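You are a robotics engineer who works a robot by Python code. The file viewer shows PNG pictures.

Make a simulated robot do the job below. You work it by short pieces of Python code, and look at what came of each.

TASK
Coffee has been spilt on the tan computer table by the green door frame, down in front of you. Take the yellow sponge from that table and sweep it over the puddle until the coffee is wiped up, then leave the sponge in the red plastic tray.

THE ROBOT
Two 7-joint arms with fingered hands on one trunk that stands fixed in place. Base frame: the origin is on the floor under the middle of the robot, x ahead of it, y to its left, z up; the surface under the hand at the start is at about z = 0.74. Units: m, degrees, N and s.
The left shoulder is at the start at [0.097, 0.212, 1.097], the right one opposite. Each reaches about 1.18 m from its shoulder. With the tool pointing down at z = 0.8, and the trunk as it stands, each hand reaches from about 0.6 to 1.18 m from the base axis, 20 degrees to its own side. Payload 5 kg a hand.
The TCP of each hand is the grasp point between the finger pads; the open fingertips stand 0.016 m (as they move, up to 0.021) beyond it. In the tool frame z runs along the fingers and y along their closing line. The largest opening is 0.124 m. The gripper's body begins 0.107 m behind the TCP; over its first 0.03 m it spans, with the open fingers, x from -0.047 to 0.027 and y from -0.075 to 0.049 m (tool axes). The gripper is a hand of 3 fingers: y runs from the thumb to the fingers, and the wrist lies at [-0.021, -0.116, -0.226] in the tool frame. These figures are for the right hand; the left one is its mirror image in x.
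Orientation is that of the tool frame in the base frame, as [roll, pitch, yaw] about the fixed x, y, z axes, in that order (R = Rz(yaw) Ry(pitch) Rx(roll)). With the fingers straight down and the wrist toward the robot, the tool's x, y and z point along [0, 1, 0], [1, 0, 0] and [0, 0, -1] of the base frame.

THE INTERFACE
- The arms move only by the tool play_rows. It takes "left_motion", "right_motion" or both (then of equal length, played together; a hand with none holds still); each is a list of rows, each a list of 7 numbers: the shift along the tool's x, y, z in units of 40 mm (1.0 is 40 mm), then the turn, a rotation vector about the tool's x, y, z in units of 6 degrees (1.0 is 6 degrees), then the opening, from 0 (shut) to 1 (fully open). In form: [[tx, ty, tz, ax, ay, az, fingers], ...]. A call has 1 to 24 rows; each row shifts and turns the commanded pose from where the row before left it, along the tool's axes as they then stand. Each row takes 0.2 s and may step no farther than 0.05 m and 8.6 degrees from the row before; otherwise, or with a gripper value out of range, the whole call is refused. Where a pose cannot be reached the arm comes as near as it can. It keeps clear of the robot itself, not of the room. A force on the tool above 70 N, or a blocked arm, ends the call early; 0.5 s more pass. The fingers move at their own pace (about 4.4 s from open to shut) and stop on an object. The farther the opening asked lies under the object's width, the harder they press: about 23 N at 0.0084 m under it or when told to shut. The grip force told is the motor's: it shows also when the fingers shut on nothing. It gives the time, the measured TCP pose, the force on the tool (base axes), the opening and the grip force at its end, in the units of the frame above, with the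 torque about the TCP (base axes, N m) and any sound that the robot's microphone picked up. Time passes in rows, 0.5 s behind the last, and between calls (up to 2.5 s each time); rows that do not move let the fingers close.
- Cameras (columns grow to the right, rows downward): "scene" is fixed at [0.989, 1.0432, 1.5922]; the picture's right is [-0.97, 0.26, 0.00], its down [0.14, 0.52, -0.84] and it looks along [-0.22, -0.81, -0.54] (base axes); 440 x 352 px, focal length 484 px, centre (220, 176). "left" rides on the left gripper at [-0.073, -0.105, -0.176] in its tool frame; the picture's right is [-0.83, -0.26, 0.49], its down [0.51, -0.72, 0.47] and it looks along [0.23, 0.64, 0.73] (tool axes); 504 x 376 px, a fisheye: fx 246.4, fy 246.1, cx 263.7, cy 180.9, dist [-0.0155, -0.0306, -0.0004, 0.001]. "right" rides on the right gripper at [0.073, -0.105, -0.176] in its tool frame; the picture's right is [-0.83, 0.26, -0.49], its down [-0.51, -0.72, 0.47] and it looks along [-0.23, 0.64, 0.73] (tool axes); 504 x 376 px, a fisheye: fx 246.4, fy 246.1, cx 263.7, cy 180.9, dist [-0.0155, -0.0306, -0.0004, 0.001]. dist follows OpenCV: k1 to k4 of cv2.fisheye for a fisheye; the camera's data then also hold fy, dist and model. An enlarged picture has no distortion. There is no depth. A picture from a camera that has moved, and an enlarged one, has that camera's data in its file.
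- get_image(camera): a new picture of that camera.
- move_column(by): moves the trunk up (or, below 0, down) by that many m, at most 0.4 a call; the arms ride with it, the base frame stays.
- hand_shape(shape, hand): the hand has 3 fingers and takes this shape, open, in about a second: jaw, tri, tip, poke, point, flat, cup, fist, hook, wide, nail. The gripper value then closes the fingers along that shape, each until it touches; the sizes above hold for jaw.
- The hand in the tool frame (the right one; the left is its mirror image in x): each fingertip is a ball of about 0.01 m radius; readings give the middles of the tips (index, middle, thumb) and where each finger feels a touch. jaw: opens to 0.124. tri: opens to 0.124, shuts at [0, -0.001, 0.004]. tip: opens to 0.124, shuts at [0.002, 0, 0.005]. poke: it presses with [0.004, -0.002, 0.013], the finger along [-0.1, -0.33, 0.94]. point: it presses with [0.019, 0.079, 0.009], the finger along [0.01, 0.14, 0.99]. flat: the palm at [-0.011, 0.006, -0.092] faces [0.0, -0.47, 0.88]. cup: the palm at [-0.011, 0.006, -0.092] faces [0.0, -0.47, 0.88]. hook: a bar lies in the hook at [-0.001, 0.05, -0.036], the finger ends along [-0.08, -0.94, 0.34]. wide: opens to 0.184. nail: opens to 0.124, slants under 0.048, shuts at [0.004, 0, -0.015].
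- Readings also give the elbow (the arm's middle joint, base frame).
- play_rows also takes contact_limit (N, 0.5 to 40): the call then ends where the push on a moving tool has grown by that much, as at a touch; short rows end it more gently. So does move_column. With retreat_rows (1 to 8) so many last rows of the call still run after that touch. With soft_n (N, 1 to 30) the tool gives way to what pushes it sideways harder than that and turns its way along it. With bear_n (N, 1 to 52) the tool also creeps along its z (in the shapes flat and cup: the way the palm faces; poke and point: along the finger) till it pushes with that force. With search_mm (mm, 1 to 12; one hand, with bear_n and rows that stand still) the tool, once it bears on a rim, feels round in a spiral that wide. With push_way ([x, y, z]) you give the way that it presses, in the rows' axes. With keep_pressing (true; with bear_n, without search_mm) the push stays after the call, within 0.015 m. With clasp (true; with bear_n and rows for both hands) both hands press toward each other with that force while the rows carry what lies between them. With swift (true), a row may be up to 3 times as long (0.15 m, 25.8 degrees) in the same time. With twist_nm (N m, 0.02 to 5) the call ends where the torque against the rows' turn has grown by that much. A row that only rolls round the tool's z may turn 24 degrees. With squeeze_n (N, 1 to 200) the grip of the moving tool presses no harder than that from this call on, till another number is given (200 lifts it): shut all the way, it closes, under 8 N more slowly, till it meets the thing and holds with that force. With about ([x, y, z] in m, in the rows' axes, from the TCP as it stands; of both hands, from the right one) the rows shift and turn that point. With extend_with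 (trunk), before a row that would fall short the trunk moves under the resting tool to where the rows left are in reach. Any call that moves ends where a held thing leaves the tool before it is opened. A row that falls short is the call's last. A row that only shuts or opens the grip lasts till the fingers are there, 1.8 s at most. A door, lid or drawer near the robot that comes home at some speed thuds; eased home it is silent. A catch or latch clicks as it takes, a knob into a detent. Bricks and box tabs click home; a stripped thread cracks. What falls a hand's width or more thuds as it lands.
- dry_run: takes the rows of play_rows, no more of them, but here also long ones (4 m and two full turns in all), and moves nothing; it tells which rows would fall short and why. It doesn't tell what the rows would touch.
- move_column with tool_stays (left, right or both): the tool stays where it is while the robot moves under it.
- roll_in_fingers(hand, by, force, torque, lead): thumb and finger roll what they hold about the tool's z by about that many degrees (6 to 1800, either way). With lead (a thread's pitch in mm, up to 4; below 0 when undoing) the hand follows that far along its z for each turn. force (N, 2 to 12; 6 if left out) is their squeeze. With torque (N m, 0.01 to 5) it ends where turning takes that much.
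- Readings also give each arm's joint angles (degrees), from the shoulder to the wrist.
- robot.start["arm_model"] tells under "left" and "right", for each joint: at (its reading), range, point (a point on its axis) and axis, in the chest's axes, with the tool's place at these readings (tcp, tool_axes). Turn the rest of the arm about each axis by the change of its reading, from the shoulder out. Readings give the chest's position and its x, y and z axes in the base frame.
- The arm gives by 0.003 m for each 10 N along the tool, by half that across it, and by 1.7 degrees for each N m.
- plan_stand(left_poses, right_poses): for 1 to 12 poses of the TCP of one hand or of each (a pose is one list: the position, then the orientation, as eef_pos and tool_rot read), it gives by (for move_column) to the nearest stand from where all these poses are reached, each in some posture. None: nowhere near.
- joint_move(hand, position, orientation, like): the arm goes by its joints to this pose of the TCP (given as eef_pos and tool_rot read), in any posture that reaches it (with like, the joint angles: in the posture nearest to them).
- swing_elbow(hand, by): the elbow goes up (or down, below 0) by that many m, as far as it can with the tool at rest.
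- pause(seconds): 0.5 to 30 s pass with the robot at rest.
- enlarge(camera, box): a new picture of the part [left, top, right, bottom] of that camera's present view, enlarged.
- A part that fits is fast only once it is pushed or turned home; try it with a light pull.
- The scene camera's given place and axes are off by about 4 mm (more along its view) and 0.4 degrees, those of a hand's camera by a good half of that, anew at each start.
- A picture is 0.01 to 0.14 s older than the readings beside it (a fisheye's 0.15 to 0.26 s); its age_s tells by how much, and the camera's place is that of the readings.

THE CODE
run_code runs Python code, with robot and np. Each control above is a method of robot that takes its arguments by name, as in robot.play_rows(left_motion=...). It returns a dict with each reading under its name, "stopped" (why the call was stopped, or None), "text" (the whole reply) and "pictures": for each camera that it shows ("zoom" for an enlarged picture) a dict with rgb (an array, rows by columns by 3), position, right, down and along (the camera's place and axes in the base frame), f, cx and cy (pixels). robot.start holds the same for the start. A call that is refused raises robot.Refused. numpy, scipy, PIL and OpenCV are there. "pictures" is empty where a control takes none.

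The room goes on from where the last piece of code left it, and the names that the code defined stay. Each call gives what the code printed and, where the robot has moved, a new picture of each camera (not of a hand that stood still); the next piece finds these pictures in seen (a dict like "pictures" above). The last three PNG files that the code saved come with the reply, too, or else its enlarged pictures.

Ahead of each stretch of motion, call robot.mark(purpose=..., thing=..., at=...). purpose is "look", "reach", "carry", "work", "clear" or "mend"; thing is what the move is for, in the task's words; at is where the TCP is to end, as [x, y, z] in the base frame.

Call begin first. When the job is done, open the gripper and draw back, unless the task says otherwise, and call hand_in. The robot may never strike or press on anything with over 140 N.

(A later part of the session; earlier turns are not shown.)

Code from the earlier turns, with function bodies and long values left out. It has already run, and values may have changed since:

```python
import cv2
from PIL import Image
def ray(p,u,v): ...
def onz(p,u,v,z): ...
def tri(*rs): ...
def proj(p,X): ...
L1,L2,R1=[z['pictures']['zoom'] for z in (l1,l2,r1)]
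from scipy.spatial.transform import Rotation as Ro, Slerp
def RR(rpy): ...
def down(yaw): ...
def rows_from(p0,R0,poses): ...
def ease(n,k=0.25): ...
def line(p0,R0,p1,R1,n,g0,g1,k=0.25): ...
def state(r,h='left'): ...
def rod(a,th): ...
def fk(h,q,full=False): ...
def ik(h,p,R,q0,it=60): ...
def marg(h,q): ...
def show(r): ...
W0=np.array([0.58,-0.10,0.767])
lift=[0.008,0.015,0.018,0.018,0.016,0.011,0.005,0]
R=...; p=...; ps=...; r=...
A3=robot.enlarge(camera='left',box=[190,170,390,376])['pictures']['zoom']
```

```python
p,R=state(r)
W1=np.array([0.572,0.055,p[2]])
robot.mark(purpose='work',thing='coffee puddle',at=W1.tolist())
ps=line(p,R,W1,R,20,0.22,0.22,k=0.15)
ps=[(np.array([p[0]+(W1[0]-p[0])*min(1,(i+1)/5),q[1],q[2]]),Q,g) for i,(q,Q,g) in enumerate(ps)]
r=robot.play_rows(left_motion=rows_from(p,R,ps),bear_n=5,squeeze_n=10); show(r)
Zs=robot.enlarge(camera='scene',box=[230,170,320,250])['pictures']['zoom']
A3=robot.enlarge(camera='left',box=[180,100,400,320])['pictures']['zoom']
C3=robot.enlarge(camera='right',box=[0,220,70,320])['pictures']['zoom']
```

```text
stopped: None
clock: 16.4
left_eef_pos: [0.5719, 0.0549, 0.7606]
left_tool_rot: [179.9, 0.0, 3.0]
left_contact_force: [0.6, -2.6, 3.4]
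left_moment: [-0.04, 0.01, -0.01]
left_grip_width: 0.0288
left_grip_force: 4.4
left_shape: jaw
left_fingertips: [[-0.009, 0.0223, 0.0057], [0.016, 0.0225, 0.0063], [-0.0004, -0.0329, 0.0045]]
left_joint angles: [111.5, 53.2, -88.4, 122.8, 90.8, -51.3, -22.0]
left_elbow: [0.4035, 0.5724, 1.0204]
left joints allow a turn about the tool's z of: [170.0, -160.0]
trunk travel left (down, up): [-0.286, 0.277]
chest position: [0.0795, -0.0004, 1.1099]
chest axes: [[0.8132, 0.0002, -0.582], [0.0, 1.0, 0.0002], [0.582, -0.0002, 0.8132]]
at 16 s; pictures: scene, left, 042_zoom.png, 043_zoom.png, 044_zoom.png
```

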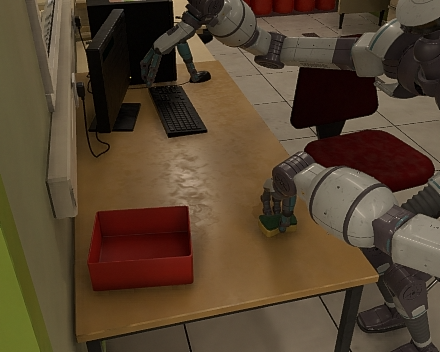

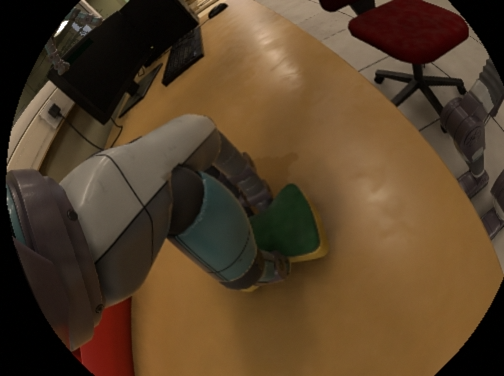

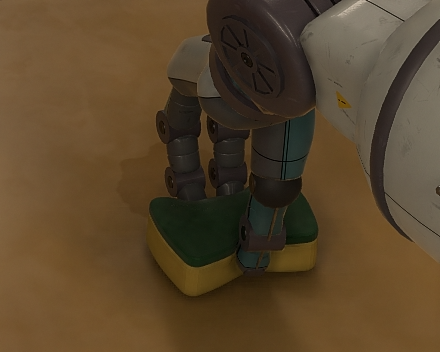

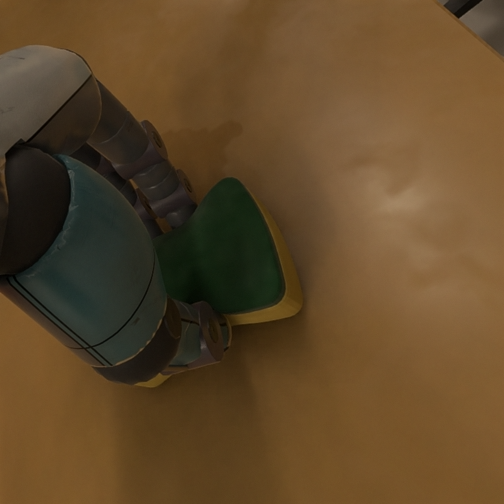

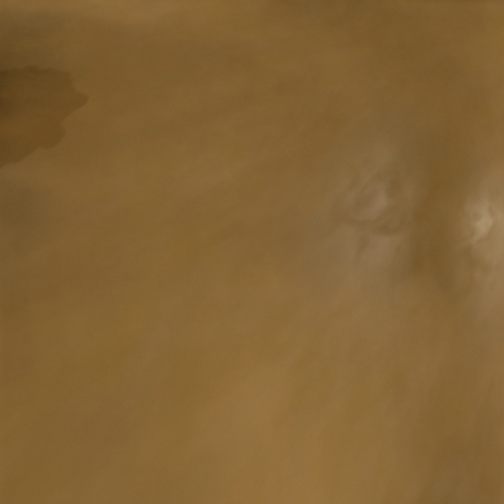

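```python
print(onz(A3,240,125,0.74),onz(C3,88,98,0.74),onz(C3,60,68,0.74),onz(C3,62,143,0.74))
C_before=C3
p,R=state(r)
W2=np.array([0.574,-0.105,p[2]])
robot.mark(purpose='work',thing='coffee puddle',at=W2.tolist())
ps=line(p,R,W2,R,18,0.22,0.22,k=0.15)
r=robot.play_rows(left_motion=rows_from(p,R,ps),bear_n=5); show(r)
Zs=robot.enlarge(camera='scene',box=[230,170,320,250])['pictures']['zoom']
A3=robot.enlarge(camera='left',box=[190,190,400,376])['pictures']['zoom']
C3=robot.enlarge(camera='right',box=[0,220,70,320])['pictures']['zoom']
```

```text
[ 0.5214 -0.0261  0.74  ] [ 0.6131 -0.0447  0.74  ] [ 0.6266 -0.008   0.74  ] [ 0.5824 -0.0611  0.74  ]
stopped: None
clock: 20.4
left_eef_pos: [0.5744, -0.1018, 0.7606]
left_tool_rot: [-179.7, 0.0, 3.2]
left_contact_force: [-0.5, 3.2, 5.9]
left_moment: [0.09, -0.01, 0.01]
left_grip_width: 0.0277
left_grip_force: 1.4
left_shape: jaw
left_fingertips: [[-0.0084, 0.0211, 0.0054], [0.0158, 0.0206, 0.0054], [0.0002, -0.036, 0.004]]
left_joint angles: [110.8, 33.7, -87.5, 117.1, 79.3, -53.9, -4.7]
left_elbow: [0.5022, 0.4471, 0.9925]
left joints allow a turn about the tool's z of: [180.0, -150.0]
trunk travel left (down, up): [-0.286, 0.277]
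chest position: [0.0795, 0.0002, 1.1099]
chest axes: [[0.8132, -0.0002, -0.582], [0.0, 1.0, -0.0002], [0.582, 0.0002, 0.8132]]
at 20 s; pictures: scene, left, 047_zoom.png, 048_zoom.png, 049_zoom.png
```

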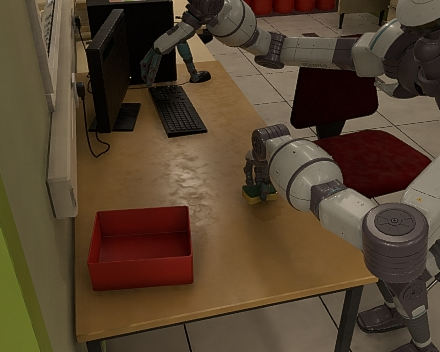

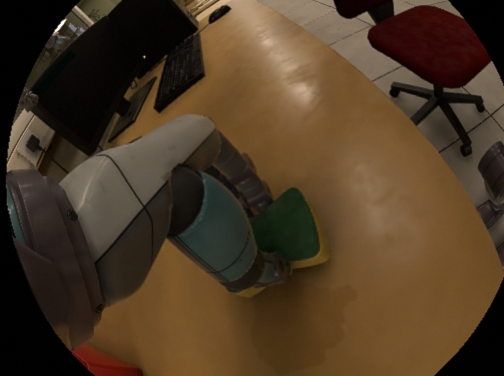

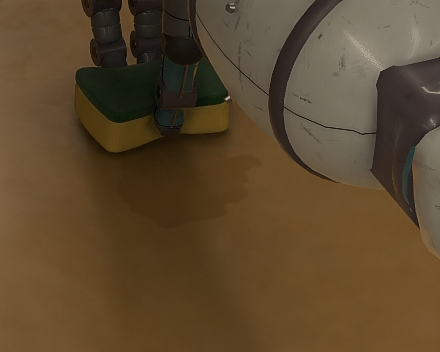

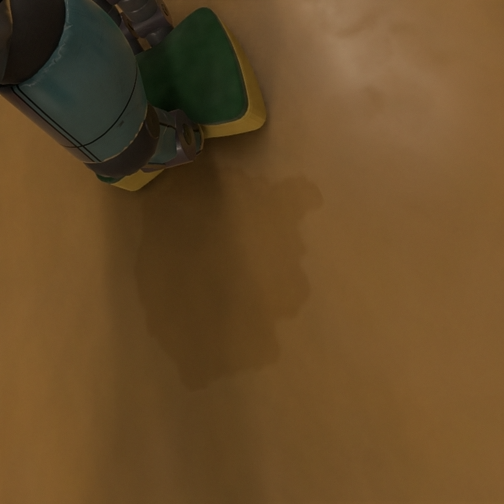

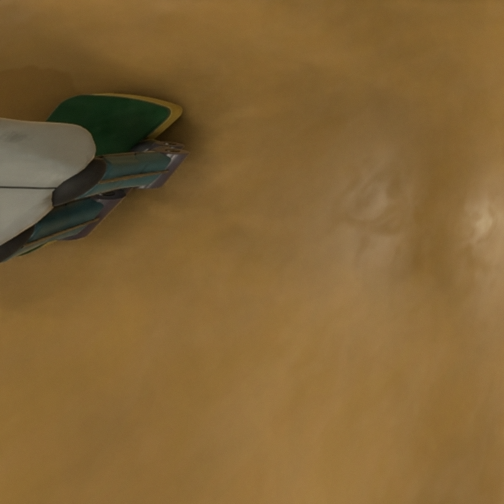

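```python
def topview(P,x0=0.49,x1=0.67,y0=-0.13,y1=0.10,s=0.0005,z=0.74):
    xs=np.arange(x1,x0,-s);ys=np.arange(y1,y0,-s)
    Y,X=np.meshgrid(ys,xs)
    D=np.stack([X,Y,np.full_like(X,z)],-1)-P['position']
    c=D@P['along']
    u=P['cx']+P['f']*(D@P['right'])/c;v=P['cy']+P['f']*(D@P['down'])/c
    return cv2.remap(P['rgb'],u.astype('f'),v.astype('f'),cv2.INTER_LINEAR)
for nm,P in (('1',C_before),('2',C3)):
    im=P['rgb'].astype(float)
    print(nm,im[56:84:2,15:50,0].mean(1).round(1), im[73:78,15:50].mean((0,1))/im[58:63,15:50].mean((0,1)))
im=A3['rgb'].astype(float)
print(im[275:300,290:325:2,0].mean(0).round(1))
print(im[188:204,300:340:2,0].mean(0).round(1))
A_2=A3;C_2=C3
def st(im):
    g=cv2.GaussianBlur(im[...,0].astype('f'),(0,0),1)
    return np.clip((g-60)*3,0,255).astype('uint8')
Image.fromarray(np.hstack([st(C_before['rgb'][:250,:250]),st(C3['rgb'][:250,:250])])).resize((1000,500)).save('c.png')
Image.fromarray(st(topview(A3))).resize((920,720)).save('t.png')
print(np.array([onz(A3,*uv,0.74) for uv in [(322,197),(305,175),(310,295),(278,360),(192,390),(150,325),(136,270)]]))
print(onz(A3,268,121,0.74),onz(A3,130,192,0.74))
```

```text
1 [106.9 106.3 105.9 105.7 105.6 103.2 100.3  97.2  97.   98.9  99.5 100.1
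 100.9 101.9] [0.9346 0.898  0.8083]
2 [103.4 102.7 102.3 101.5 101.1  98.3  95.   92.9  92.2  92.1  91.4  90.8
  90.3  89.2] [0.896  0.8621 0.7853]
[104.6 105.4 104.9 105.2 105.1 105.2 105.4 105.6 106.8 109.3 112.8 114.6
 115.7 116.2 116.6 116.9 117.3 117.4]
[110.  110.6 112.  112.1 112.6 112.4 112.4 112.8 112.8 113.2 115.1 117.9
 119.8 120.6 120.4 120.8 121.6 121.1 121.3 121.6]
[[ 0.5188 -0.0233  0.74  ]
 [ 0.5217 -0.0336  0.74  ]
 [ 0.5394  0.0072  0.74  ]
 [ 0.5607  0.0235  0.74  ]
 [ 0.6007  0.0267  0.74  ]
 [ 0.6159  0.003   0.74  ]
 [ 0.619  -0.019   0.74  ]]
[ 0.5279 -0.062   0.74  ] [ 0.6153 -0.0546  0.74  ]
at 20 s; pictures: c.png, t.png
```

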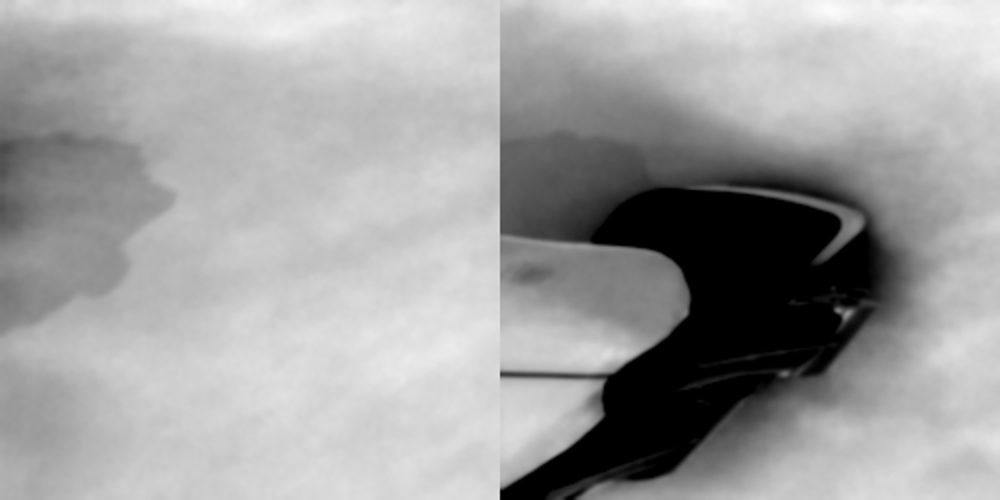

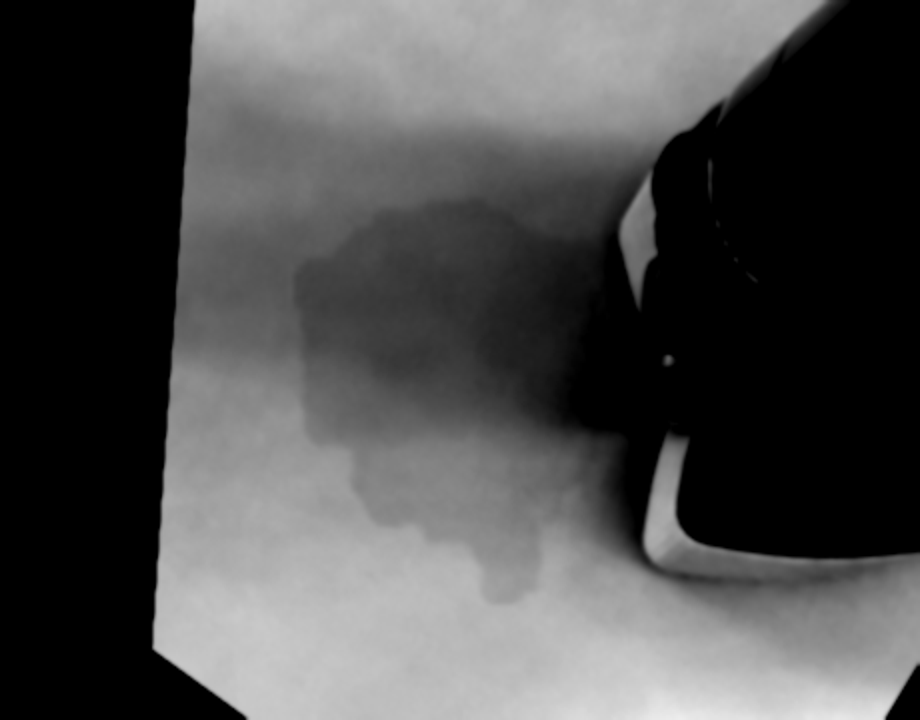

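```python
import glob,os
print(os.getcwd(),sorted(glob.glob('*.png'))[-14:])
im=np.array(Image.open('043_zoom.png').convert('RGB')).astype(float)
print('after 1: swept edge',im[118:142:2,195:208,0].mean(1).round(1))
print('after 1: swept edge2',im[155:165,205:235:2,0].mean(0).round(1))
print('after 1: tip',im[125:133,228:256:2,0].mean(0).round(1))
A4=robot.enlarge(camera='left',box=[190,190,400,376])['pictures']['zoom']
im=A4['rgb'].astype(float)
print(im[275:300,290:325:2,0].mean(0).round(1))
print(im[188:204,300:340:2,0].mean(0).round(1))
print(im[162:194:2,252:266,0].mean(1).round(1))
print(im[220:240,285:320:2,0].mean(0).round(1))
```

```text
/workdir/runs/start0 ['c.png', 't.png']
Traceback (most recent call last):
  File "code18", line 4, in <module>
    im=np.array(Image.open('043_zoom.png').convert('RGB')).astype(float)
                ~~~~~~~~~~^^^^^^^^^^^^^^^^
FileNotFoundError: [Errno 2] No such file or directory: '043_zoom.png'
at 20 s; pictures: none, as the robot has not moved
```

```python
p,R=state(r)
W3=np.array([0.572,0.06,p[2]])
robot.mark(purpose='work',thing='coffee puddle',at=W3.tolist())
ps=line(p,R,W3,R,18,0.22,0.22,k=0.15)
from scipy.interpolate import PchipInterpolator as PC
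fx=PC([p[1],-0.06,-0.015,0.061],[p[0],0.560,0.560,0.572])
ps=[(np.array([float(fx(q[1])),q[1],q[2]]),Q,g) for q,Q,g in ps]
r=robot.play_rows(left_motion=rows_from(p,R,ps),bear_n=6); show(r)
Zs=robot.enlarge(camera='scene',box=[230,170,320,250])['pictures']['zoom']
A_3=robot.enlarge(camera='left',box=[180,100,400,320])['pictures']['zoom']
C_3=robot.enlarge(camera='right',box=[0,220,70,320])['pictures']['zoom']
for nm,P in (('1',C_before),('3',C_3)):
    im=P['rgb'].astype(float)
    print(nm,im[56:84:2,15:50,0].mean(1).round(1))
    print(nm,im[128:138,50:80:2,0].mean(0).round(1), im[85:140,20:55].mean((0,1))/im[85:140,100:135].mean((0,1)))
```

```text
stopped: None
clock: 24.6
left_eef_pos: [0.5714, 0.0558, 0.7601]
left_tool_rot: [179.9, 0.0, 3.0]
left_contact_force: [-0.5, -4.0, 5.2]
left_moment: [-0.03, -0.01, 0.01]
left_grip_width: 0.0282
left_grip_force: 3.6
left_shape: jaw
left_fingertips: [[-0.01, 0.0223, 0.0054], [0.0144, 0.0222, 0.0046], [0.0, -0.0298, 0.0039]]
left_joint angles: [107.2, 53.3, -83.6, 122.8, 89.6, -53.9, -22.4]
left_elbow: [0.3967, 0.5735, 1.0039]
left joints allow a turn about the tool's z of: [170.0, -160.0]
trunk travel left (down, up): [-0.286, 0.277]
chest position: [0.0793, -0.0004, 1.11]
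chest axes: [[0.8133, 0.0002, -0.5819], [0.0, 1.0, 0.0003], [0.5819, -0.0002, 0.8133]]
1 [106.9 106.3 105.9 105.7 105.6 103.2 100.3  97.2  97.   98.9  99.5 100.1
 100.9 101.9]
1 [108.9 108.4 108.6 108.5 108.6 109.5 111.1 114.7 119.  119.9 120.  120.7
 120.2 120.7 120.5] [0.8621 0.8285 0.734 ]
3 [97.8 96.7 96.3 96.2 96.2 94.9 93.2 91.7 91.3 92.5 93.4 93.6 94.2 95.1]
3 [102.6 102.4 102.8 102.2 102.2 102.8 103.3 105.  107.2 108.2 108.7 109.5
 110.3 110.4 110.7] [0.8907 0.8651 0.7926]
at 25 s; pictures: scene, left, 052_zoom.png, 053_zoom.png, 054_zoom.png
```

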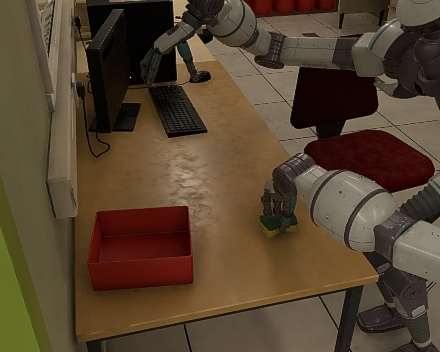

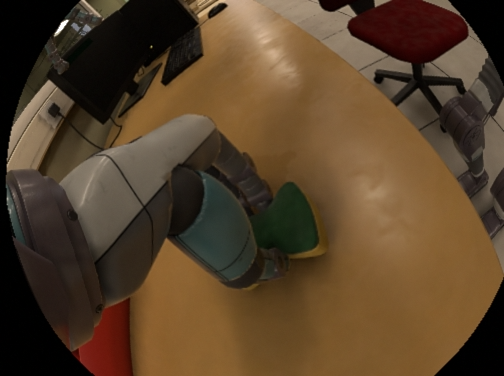

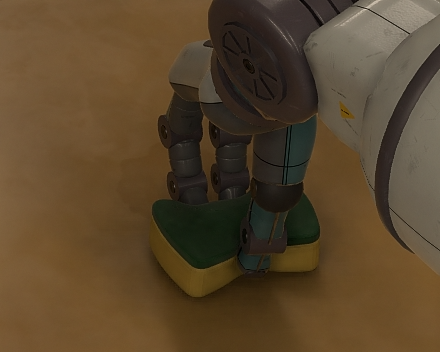

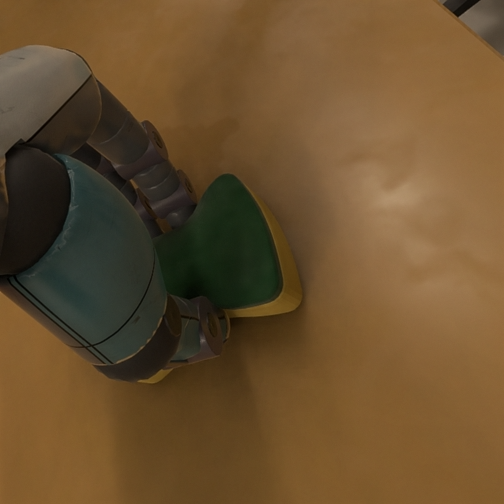

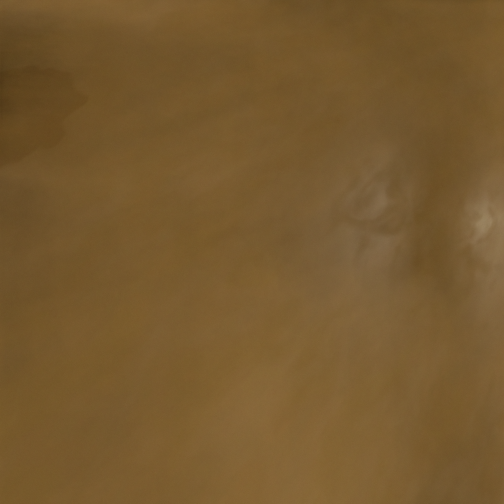

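```python
tc=np.array([onz(L2,*uv,0.828) for uv in [(247,99),(384,280),(111,400),(41,209)]]);print(tc,tc.mean(0))
p,R=state(r)
T1=np.array([0.94,0.10,0.875])
def bez(P,n,k=0.25):
    P=np.array(P,float);t=np.linspace(0,1,400)[:,None]
    c=(1-t)**3*P[0]+3*(1-t)**2*t*P[1]+3*(1-t)*t**2*P[2]+t**3*P[3]
    s=np.r_[0,np.cumsum(np.linalg.norm(np.diff(c,axis=0),axis=1))];s/=s[-1]
    u=np.minimum(ease(n,k),1)
    return np.stack([np.interp(u,s,c[:,i]) for i in range(3)],1),u
pts,u=bez([p,p+[0,0,0.17],[0.80,0.09,0.93],T1],20)
sl=Slerp([0,1],Ro.concatenate([R,down(78)]))
ps=[(q,sl(np.clip((v-0.03)/0.97,0,1)),0.22) for q,v in zip(pts,u)]
print(pts)
rows=rows_from(p,R,ps)
d=robot.dry_run(left_motion=rows);print(d['text'])
if 'fall short' not in d['text'] or 'no row' in d['text']:
    robot.mark(purpose='carry',thing='yellow sponge to the red plastic tray',at=T1.tolist())
    r=robot.play_rows(left_motion=rows);show(r)
    Zs=robot.enlarge(camera='scene',box=[220,160,330,260])['pictures']['zoom']
    A5=robot.enlarge(camera='left',box=[130,90,430,376])['pictures']['zoom']
```

```text
[[ 1.043  -0.0141  0.828 ]
 [ 0.8168  0.0183  0.828 ]
 [ 0.8427  0.2117  0.828 ]
 [ 1.0718  0.1786  0.828 ]] [0.9436 0.0986 0.828 ]
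[[0.5714 0.0558 0.7631]
 [0.5718 0.0559 0.7723]
 [0.5735 0.0561 0.7874]
 [0.5786 0.0569 0.808 ]
 [0.5898 0.0585 0.8329]
 [0.6085 0.0612 0.8567]
 [0.6321 0.0645 0.8754]
 [0.659  0.0682 0.8891]
 [0.6877 0.0721 0.8985]
 [0.7173 0.076  0.9043]
 [0.7473 0.0798 0.9072]
 [0.7775 0.0835 0.9076]
 [0.8077 0.0871 0.9058]
 [0.8377 0.0905 0.9022]
 [0.8675 0.0936 0.8967]
 [0.8939 0.0962 0.8902]
 [0.9143 0.098  0.8842]
 [0.9286 0.0992 0.8793]
 [0.9372 0.0998 0.8761]
 [0.94   0.1    0.875 ]]
every row is in reach
left fingertips at the last pose, as now bent (base frame): [[0.96, 0.088, 0.866], [0.965, 0.111, 0.867], [0.911, 0.108, 0.868]]
stopped: None
clock: 29.0
left_eef_pos: [0.9422, 0.0985, 0.8717]
left_tool_rot: [-179.7, 0.0, 77.7]
left_contact_force: [0.0, 0.3, -1.1]
left_moment: [-0.03, -0.03, 0.04]
left_grip_width: 0.0275
left_grip_force: 1.0
left_shape: jaw
left_fingertips: [[-0.008, 0.022, 0.0061], [0.0158, 0.0218, 0.0058], [-0.0001, -0.0351, 0.0054]]
left_joint angles: [120.8, 33.7, -82.3, 82.2, 62.7, -65.1, 39.9]
left_elbow: [0.514, 0.4483, 1.0671]
left joints allow a turn about the tool's z of: [100.0, -130.0]
trunk travel left (down, up): [-0.286, 0.277]
chest position: [0.0799, -0.0001, 1.11]
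chest axes: [[0.813, 0.0, -0.5823], [0.0, 1.0, 0.0], [0.5823, 0.0, 0.813]]
at 29 s; pictures: scene, left, 058_zoom.png, 059_zoom.png
```

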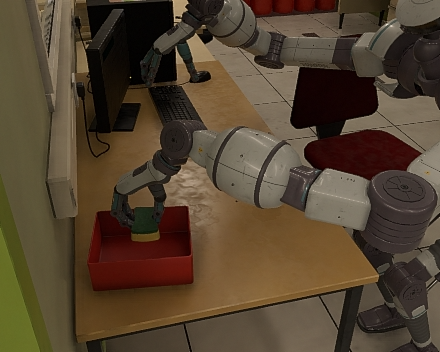

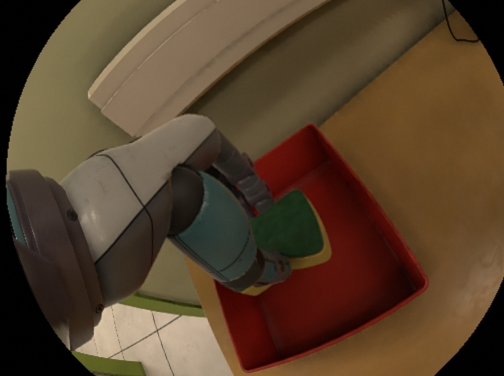

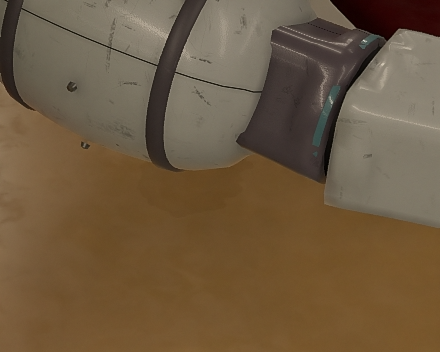

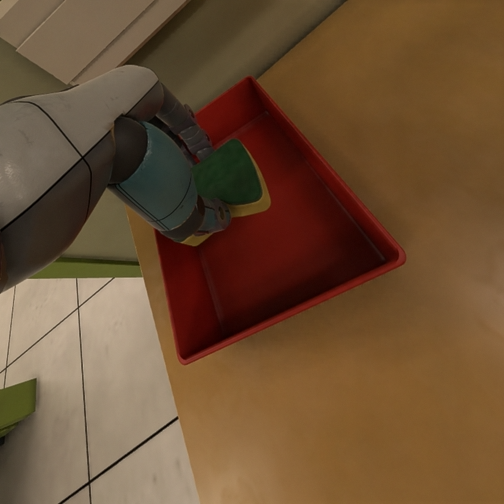

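```python
C_4=robot.enlarge(camera='right',box=[0,220,70,320])['pictures']['zoom']
C_5=robot.enlarge(camera='right',box=[0,150,110,376])['pictures']['zoom']
im=C_4['rgb'].astype(float)
print(im[56:84:2,15:50,0].mean(1).round(1));print(im[128:138,50:80:2,0].mean(0).round(1))
print(np.array([onz(A5,*uv,0.828) for uv in [(250,76),(407,259),(181,365)]]))
```

```text
[127.  126.7 126.1 126.3 126.3 125.2 124.1 122.1 120.9 120.3 120.6 121.2
 121.  120.3]
[118.  117.  116.8 117.2 117.4 117.4 118.1 119.3 120.4 120.4 120.5 120.8
 121.  120.4 121.3]
[[ 1.0478 -0.0161  0.828 ]
 [ 0.8168  0.0171  0.828 ]
 [ 0.8437  0.209   0.828 ]]
at 29 s; pictures: 061_zoom.png, 062_zoom.png
```

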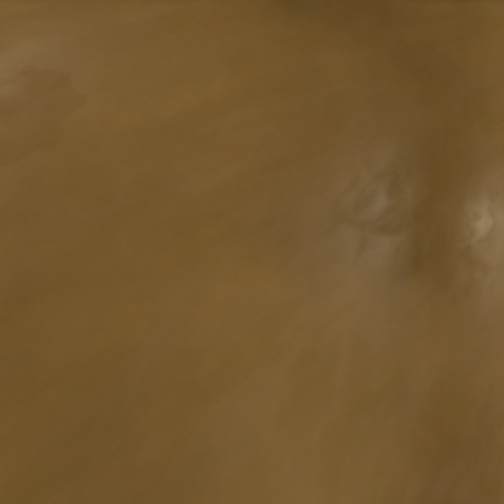

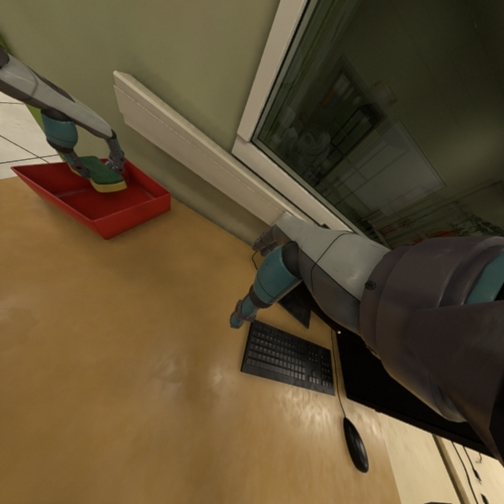

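```python
p,R=state(r)
T2=np.array([0.944,0.098,0.768])
robot.mark(purpose='carry',thing='yellow sponge into the red plastic tray',at=T2.tolist())
rows=rows_from(p,R,line(p,R,T2,R,8,0.22,0.22,k=0.4))
r=robot.play_rows(left_motion=rows);show(r)
if r['stopped'] is None and np.linalg.norm(r['left_contact_force'])<10 and abs(r['left_eef_pos'][2]-0.768)<0.006:
    p,R=state(r)
    E=np.array([0.86,0.12,0.97])
    robot.mark(purpose='clear',thing='yellow sponge',at=E.tolist())
    pts,u=bez([p,p+[0,0,0.12],p+[-0.02,0.005,0.17],E],10,k=0.3)
    ps=[(p,R,0.72),(p,R,0.72)]+[(q,R,0.72 if i<3 else 1.0) for i,q in enumerate(pts)]
    r=robot.play_rows(left_motion=rows_from(p,R,ps));show(r)
    robot.enlarge(camera='scene',box=[70,190,210,310])
    robot.enlarge(camera='scene',box=[220,160,330,260])
    robot.enlarge(camera='left',box=[200,90,430,320])
```

```text
stopped: None
clock: 31.1
left_eef_pos: [0.942, 0.1, 0.7691]
left_tool_rot: [-179.8, 0.0, 77.6]
left_contact_force: [-0.4, 0.6, 3.2]
left_moment: [0.0, 0.06, -0.01]
left_grip_width: 0.0276
left_grip_force: 1.3
left_shape: jaw
left_fingertips: [[-0.008, 0.022, 0.0061], [0.0158, 0.0218, 0.0058], [-0.0001, -0.0351, 0.0054]]
left_joint angles: [114.1, 33.3, -84.2, 80.6, 57.1, -58.6, 41.7]
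left_elbow: [0.5083, 0.4448, 1.0202]
left joints allow a turn about the tool's z of: [100.0, -130.0]
trunk travel left (down, up): [-0.286, 0.277]
chest position: [0.0795, -0.0001, 1.11]
chest axes: [[0.8132, 0.0, -0.582], [0.0, 1.0, 0.0], [0.582, 0.0, 0.8132]]
stopped: None
clock: 34.7
left_eef_pos: [0.8605, 0.121, 0.9687]
left_tool_rot: [-179.8, -0.1, 77.7]
left_contact_force: [-0.5, -0.1, 0.3]
left_moment: [0.02, 0.01, 0.02]
left_grip_width: 0.1195
left_grip_force: 0.0
left_shape: jaw
left_fingertips: [[-0.0091, 0.0699, 0.0041], [0.0162, 0.0729, 0.0046], [-0.0004, -0.0723, 0.0028]]
left_joint angles: [126.4, 41.5, -79.3, 96.8, 66.6, -74.1, 44.3]
left_elbow: [0.4783, 0.5025, 1.11]
left joints allow a turn about the tool's z of: [180.0, -160.0]
trunk travel left (down, up): [-0.286, 0.277]
chest position: [0.08, -0.0001, 1.1095]
chest axes: [[0.8127, 0.0001, -0.5826], [-0.0001, 1.0, 0.0], [0.5826, 0.0, 0.8127]]
at 35 s; pictures: scene, left, 065_zoom.png, 066_zoom.png, 067_zoom.png
```

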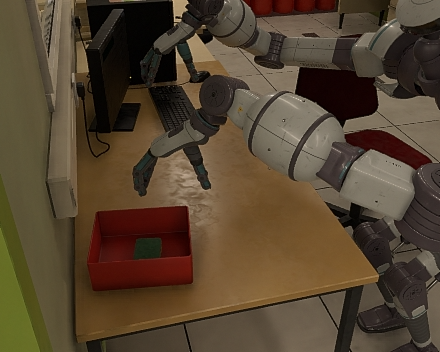

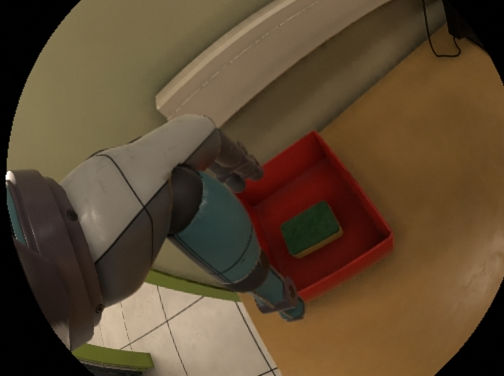

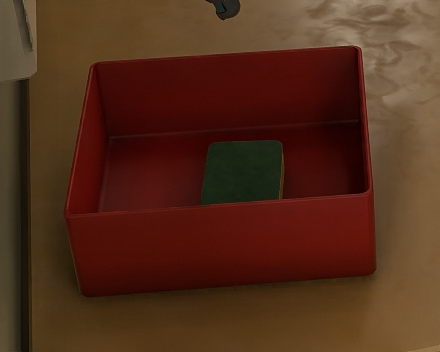

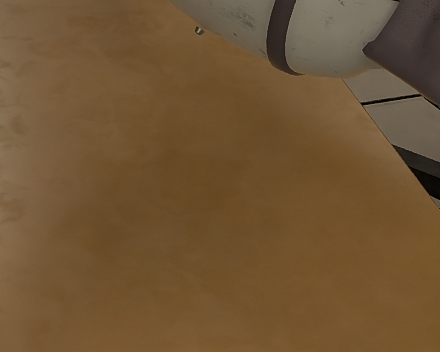

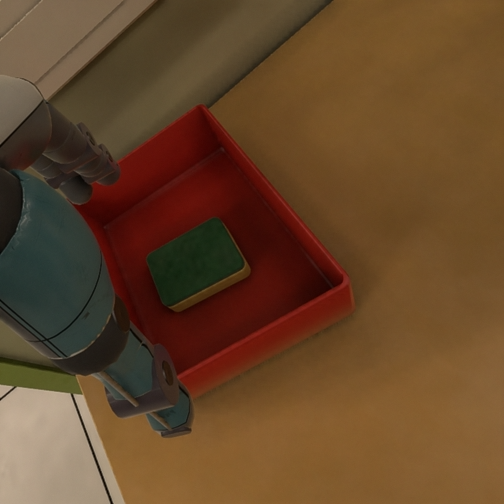

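Request:
hand_in()

```text
Handed in.
```

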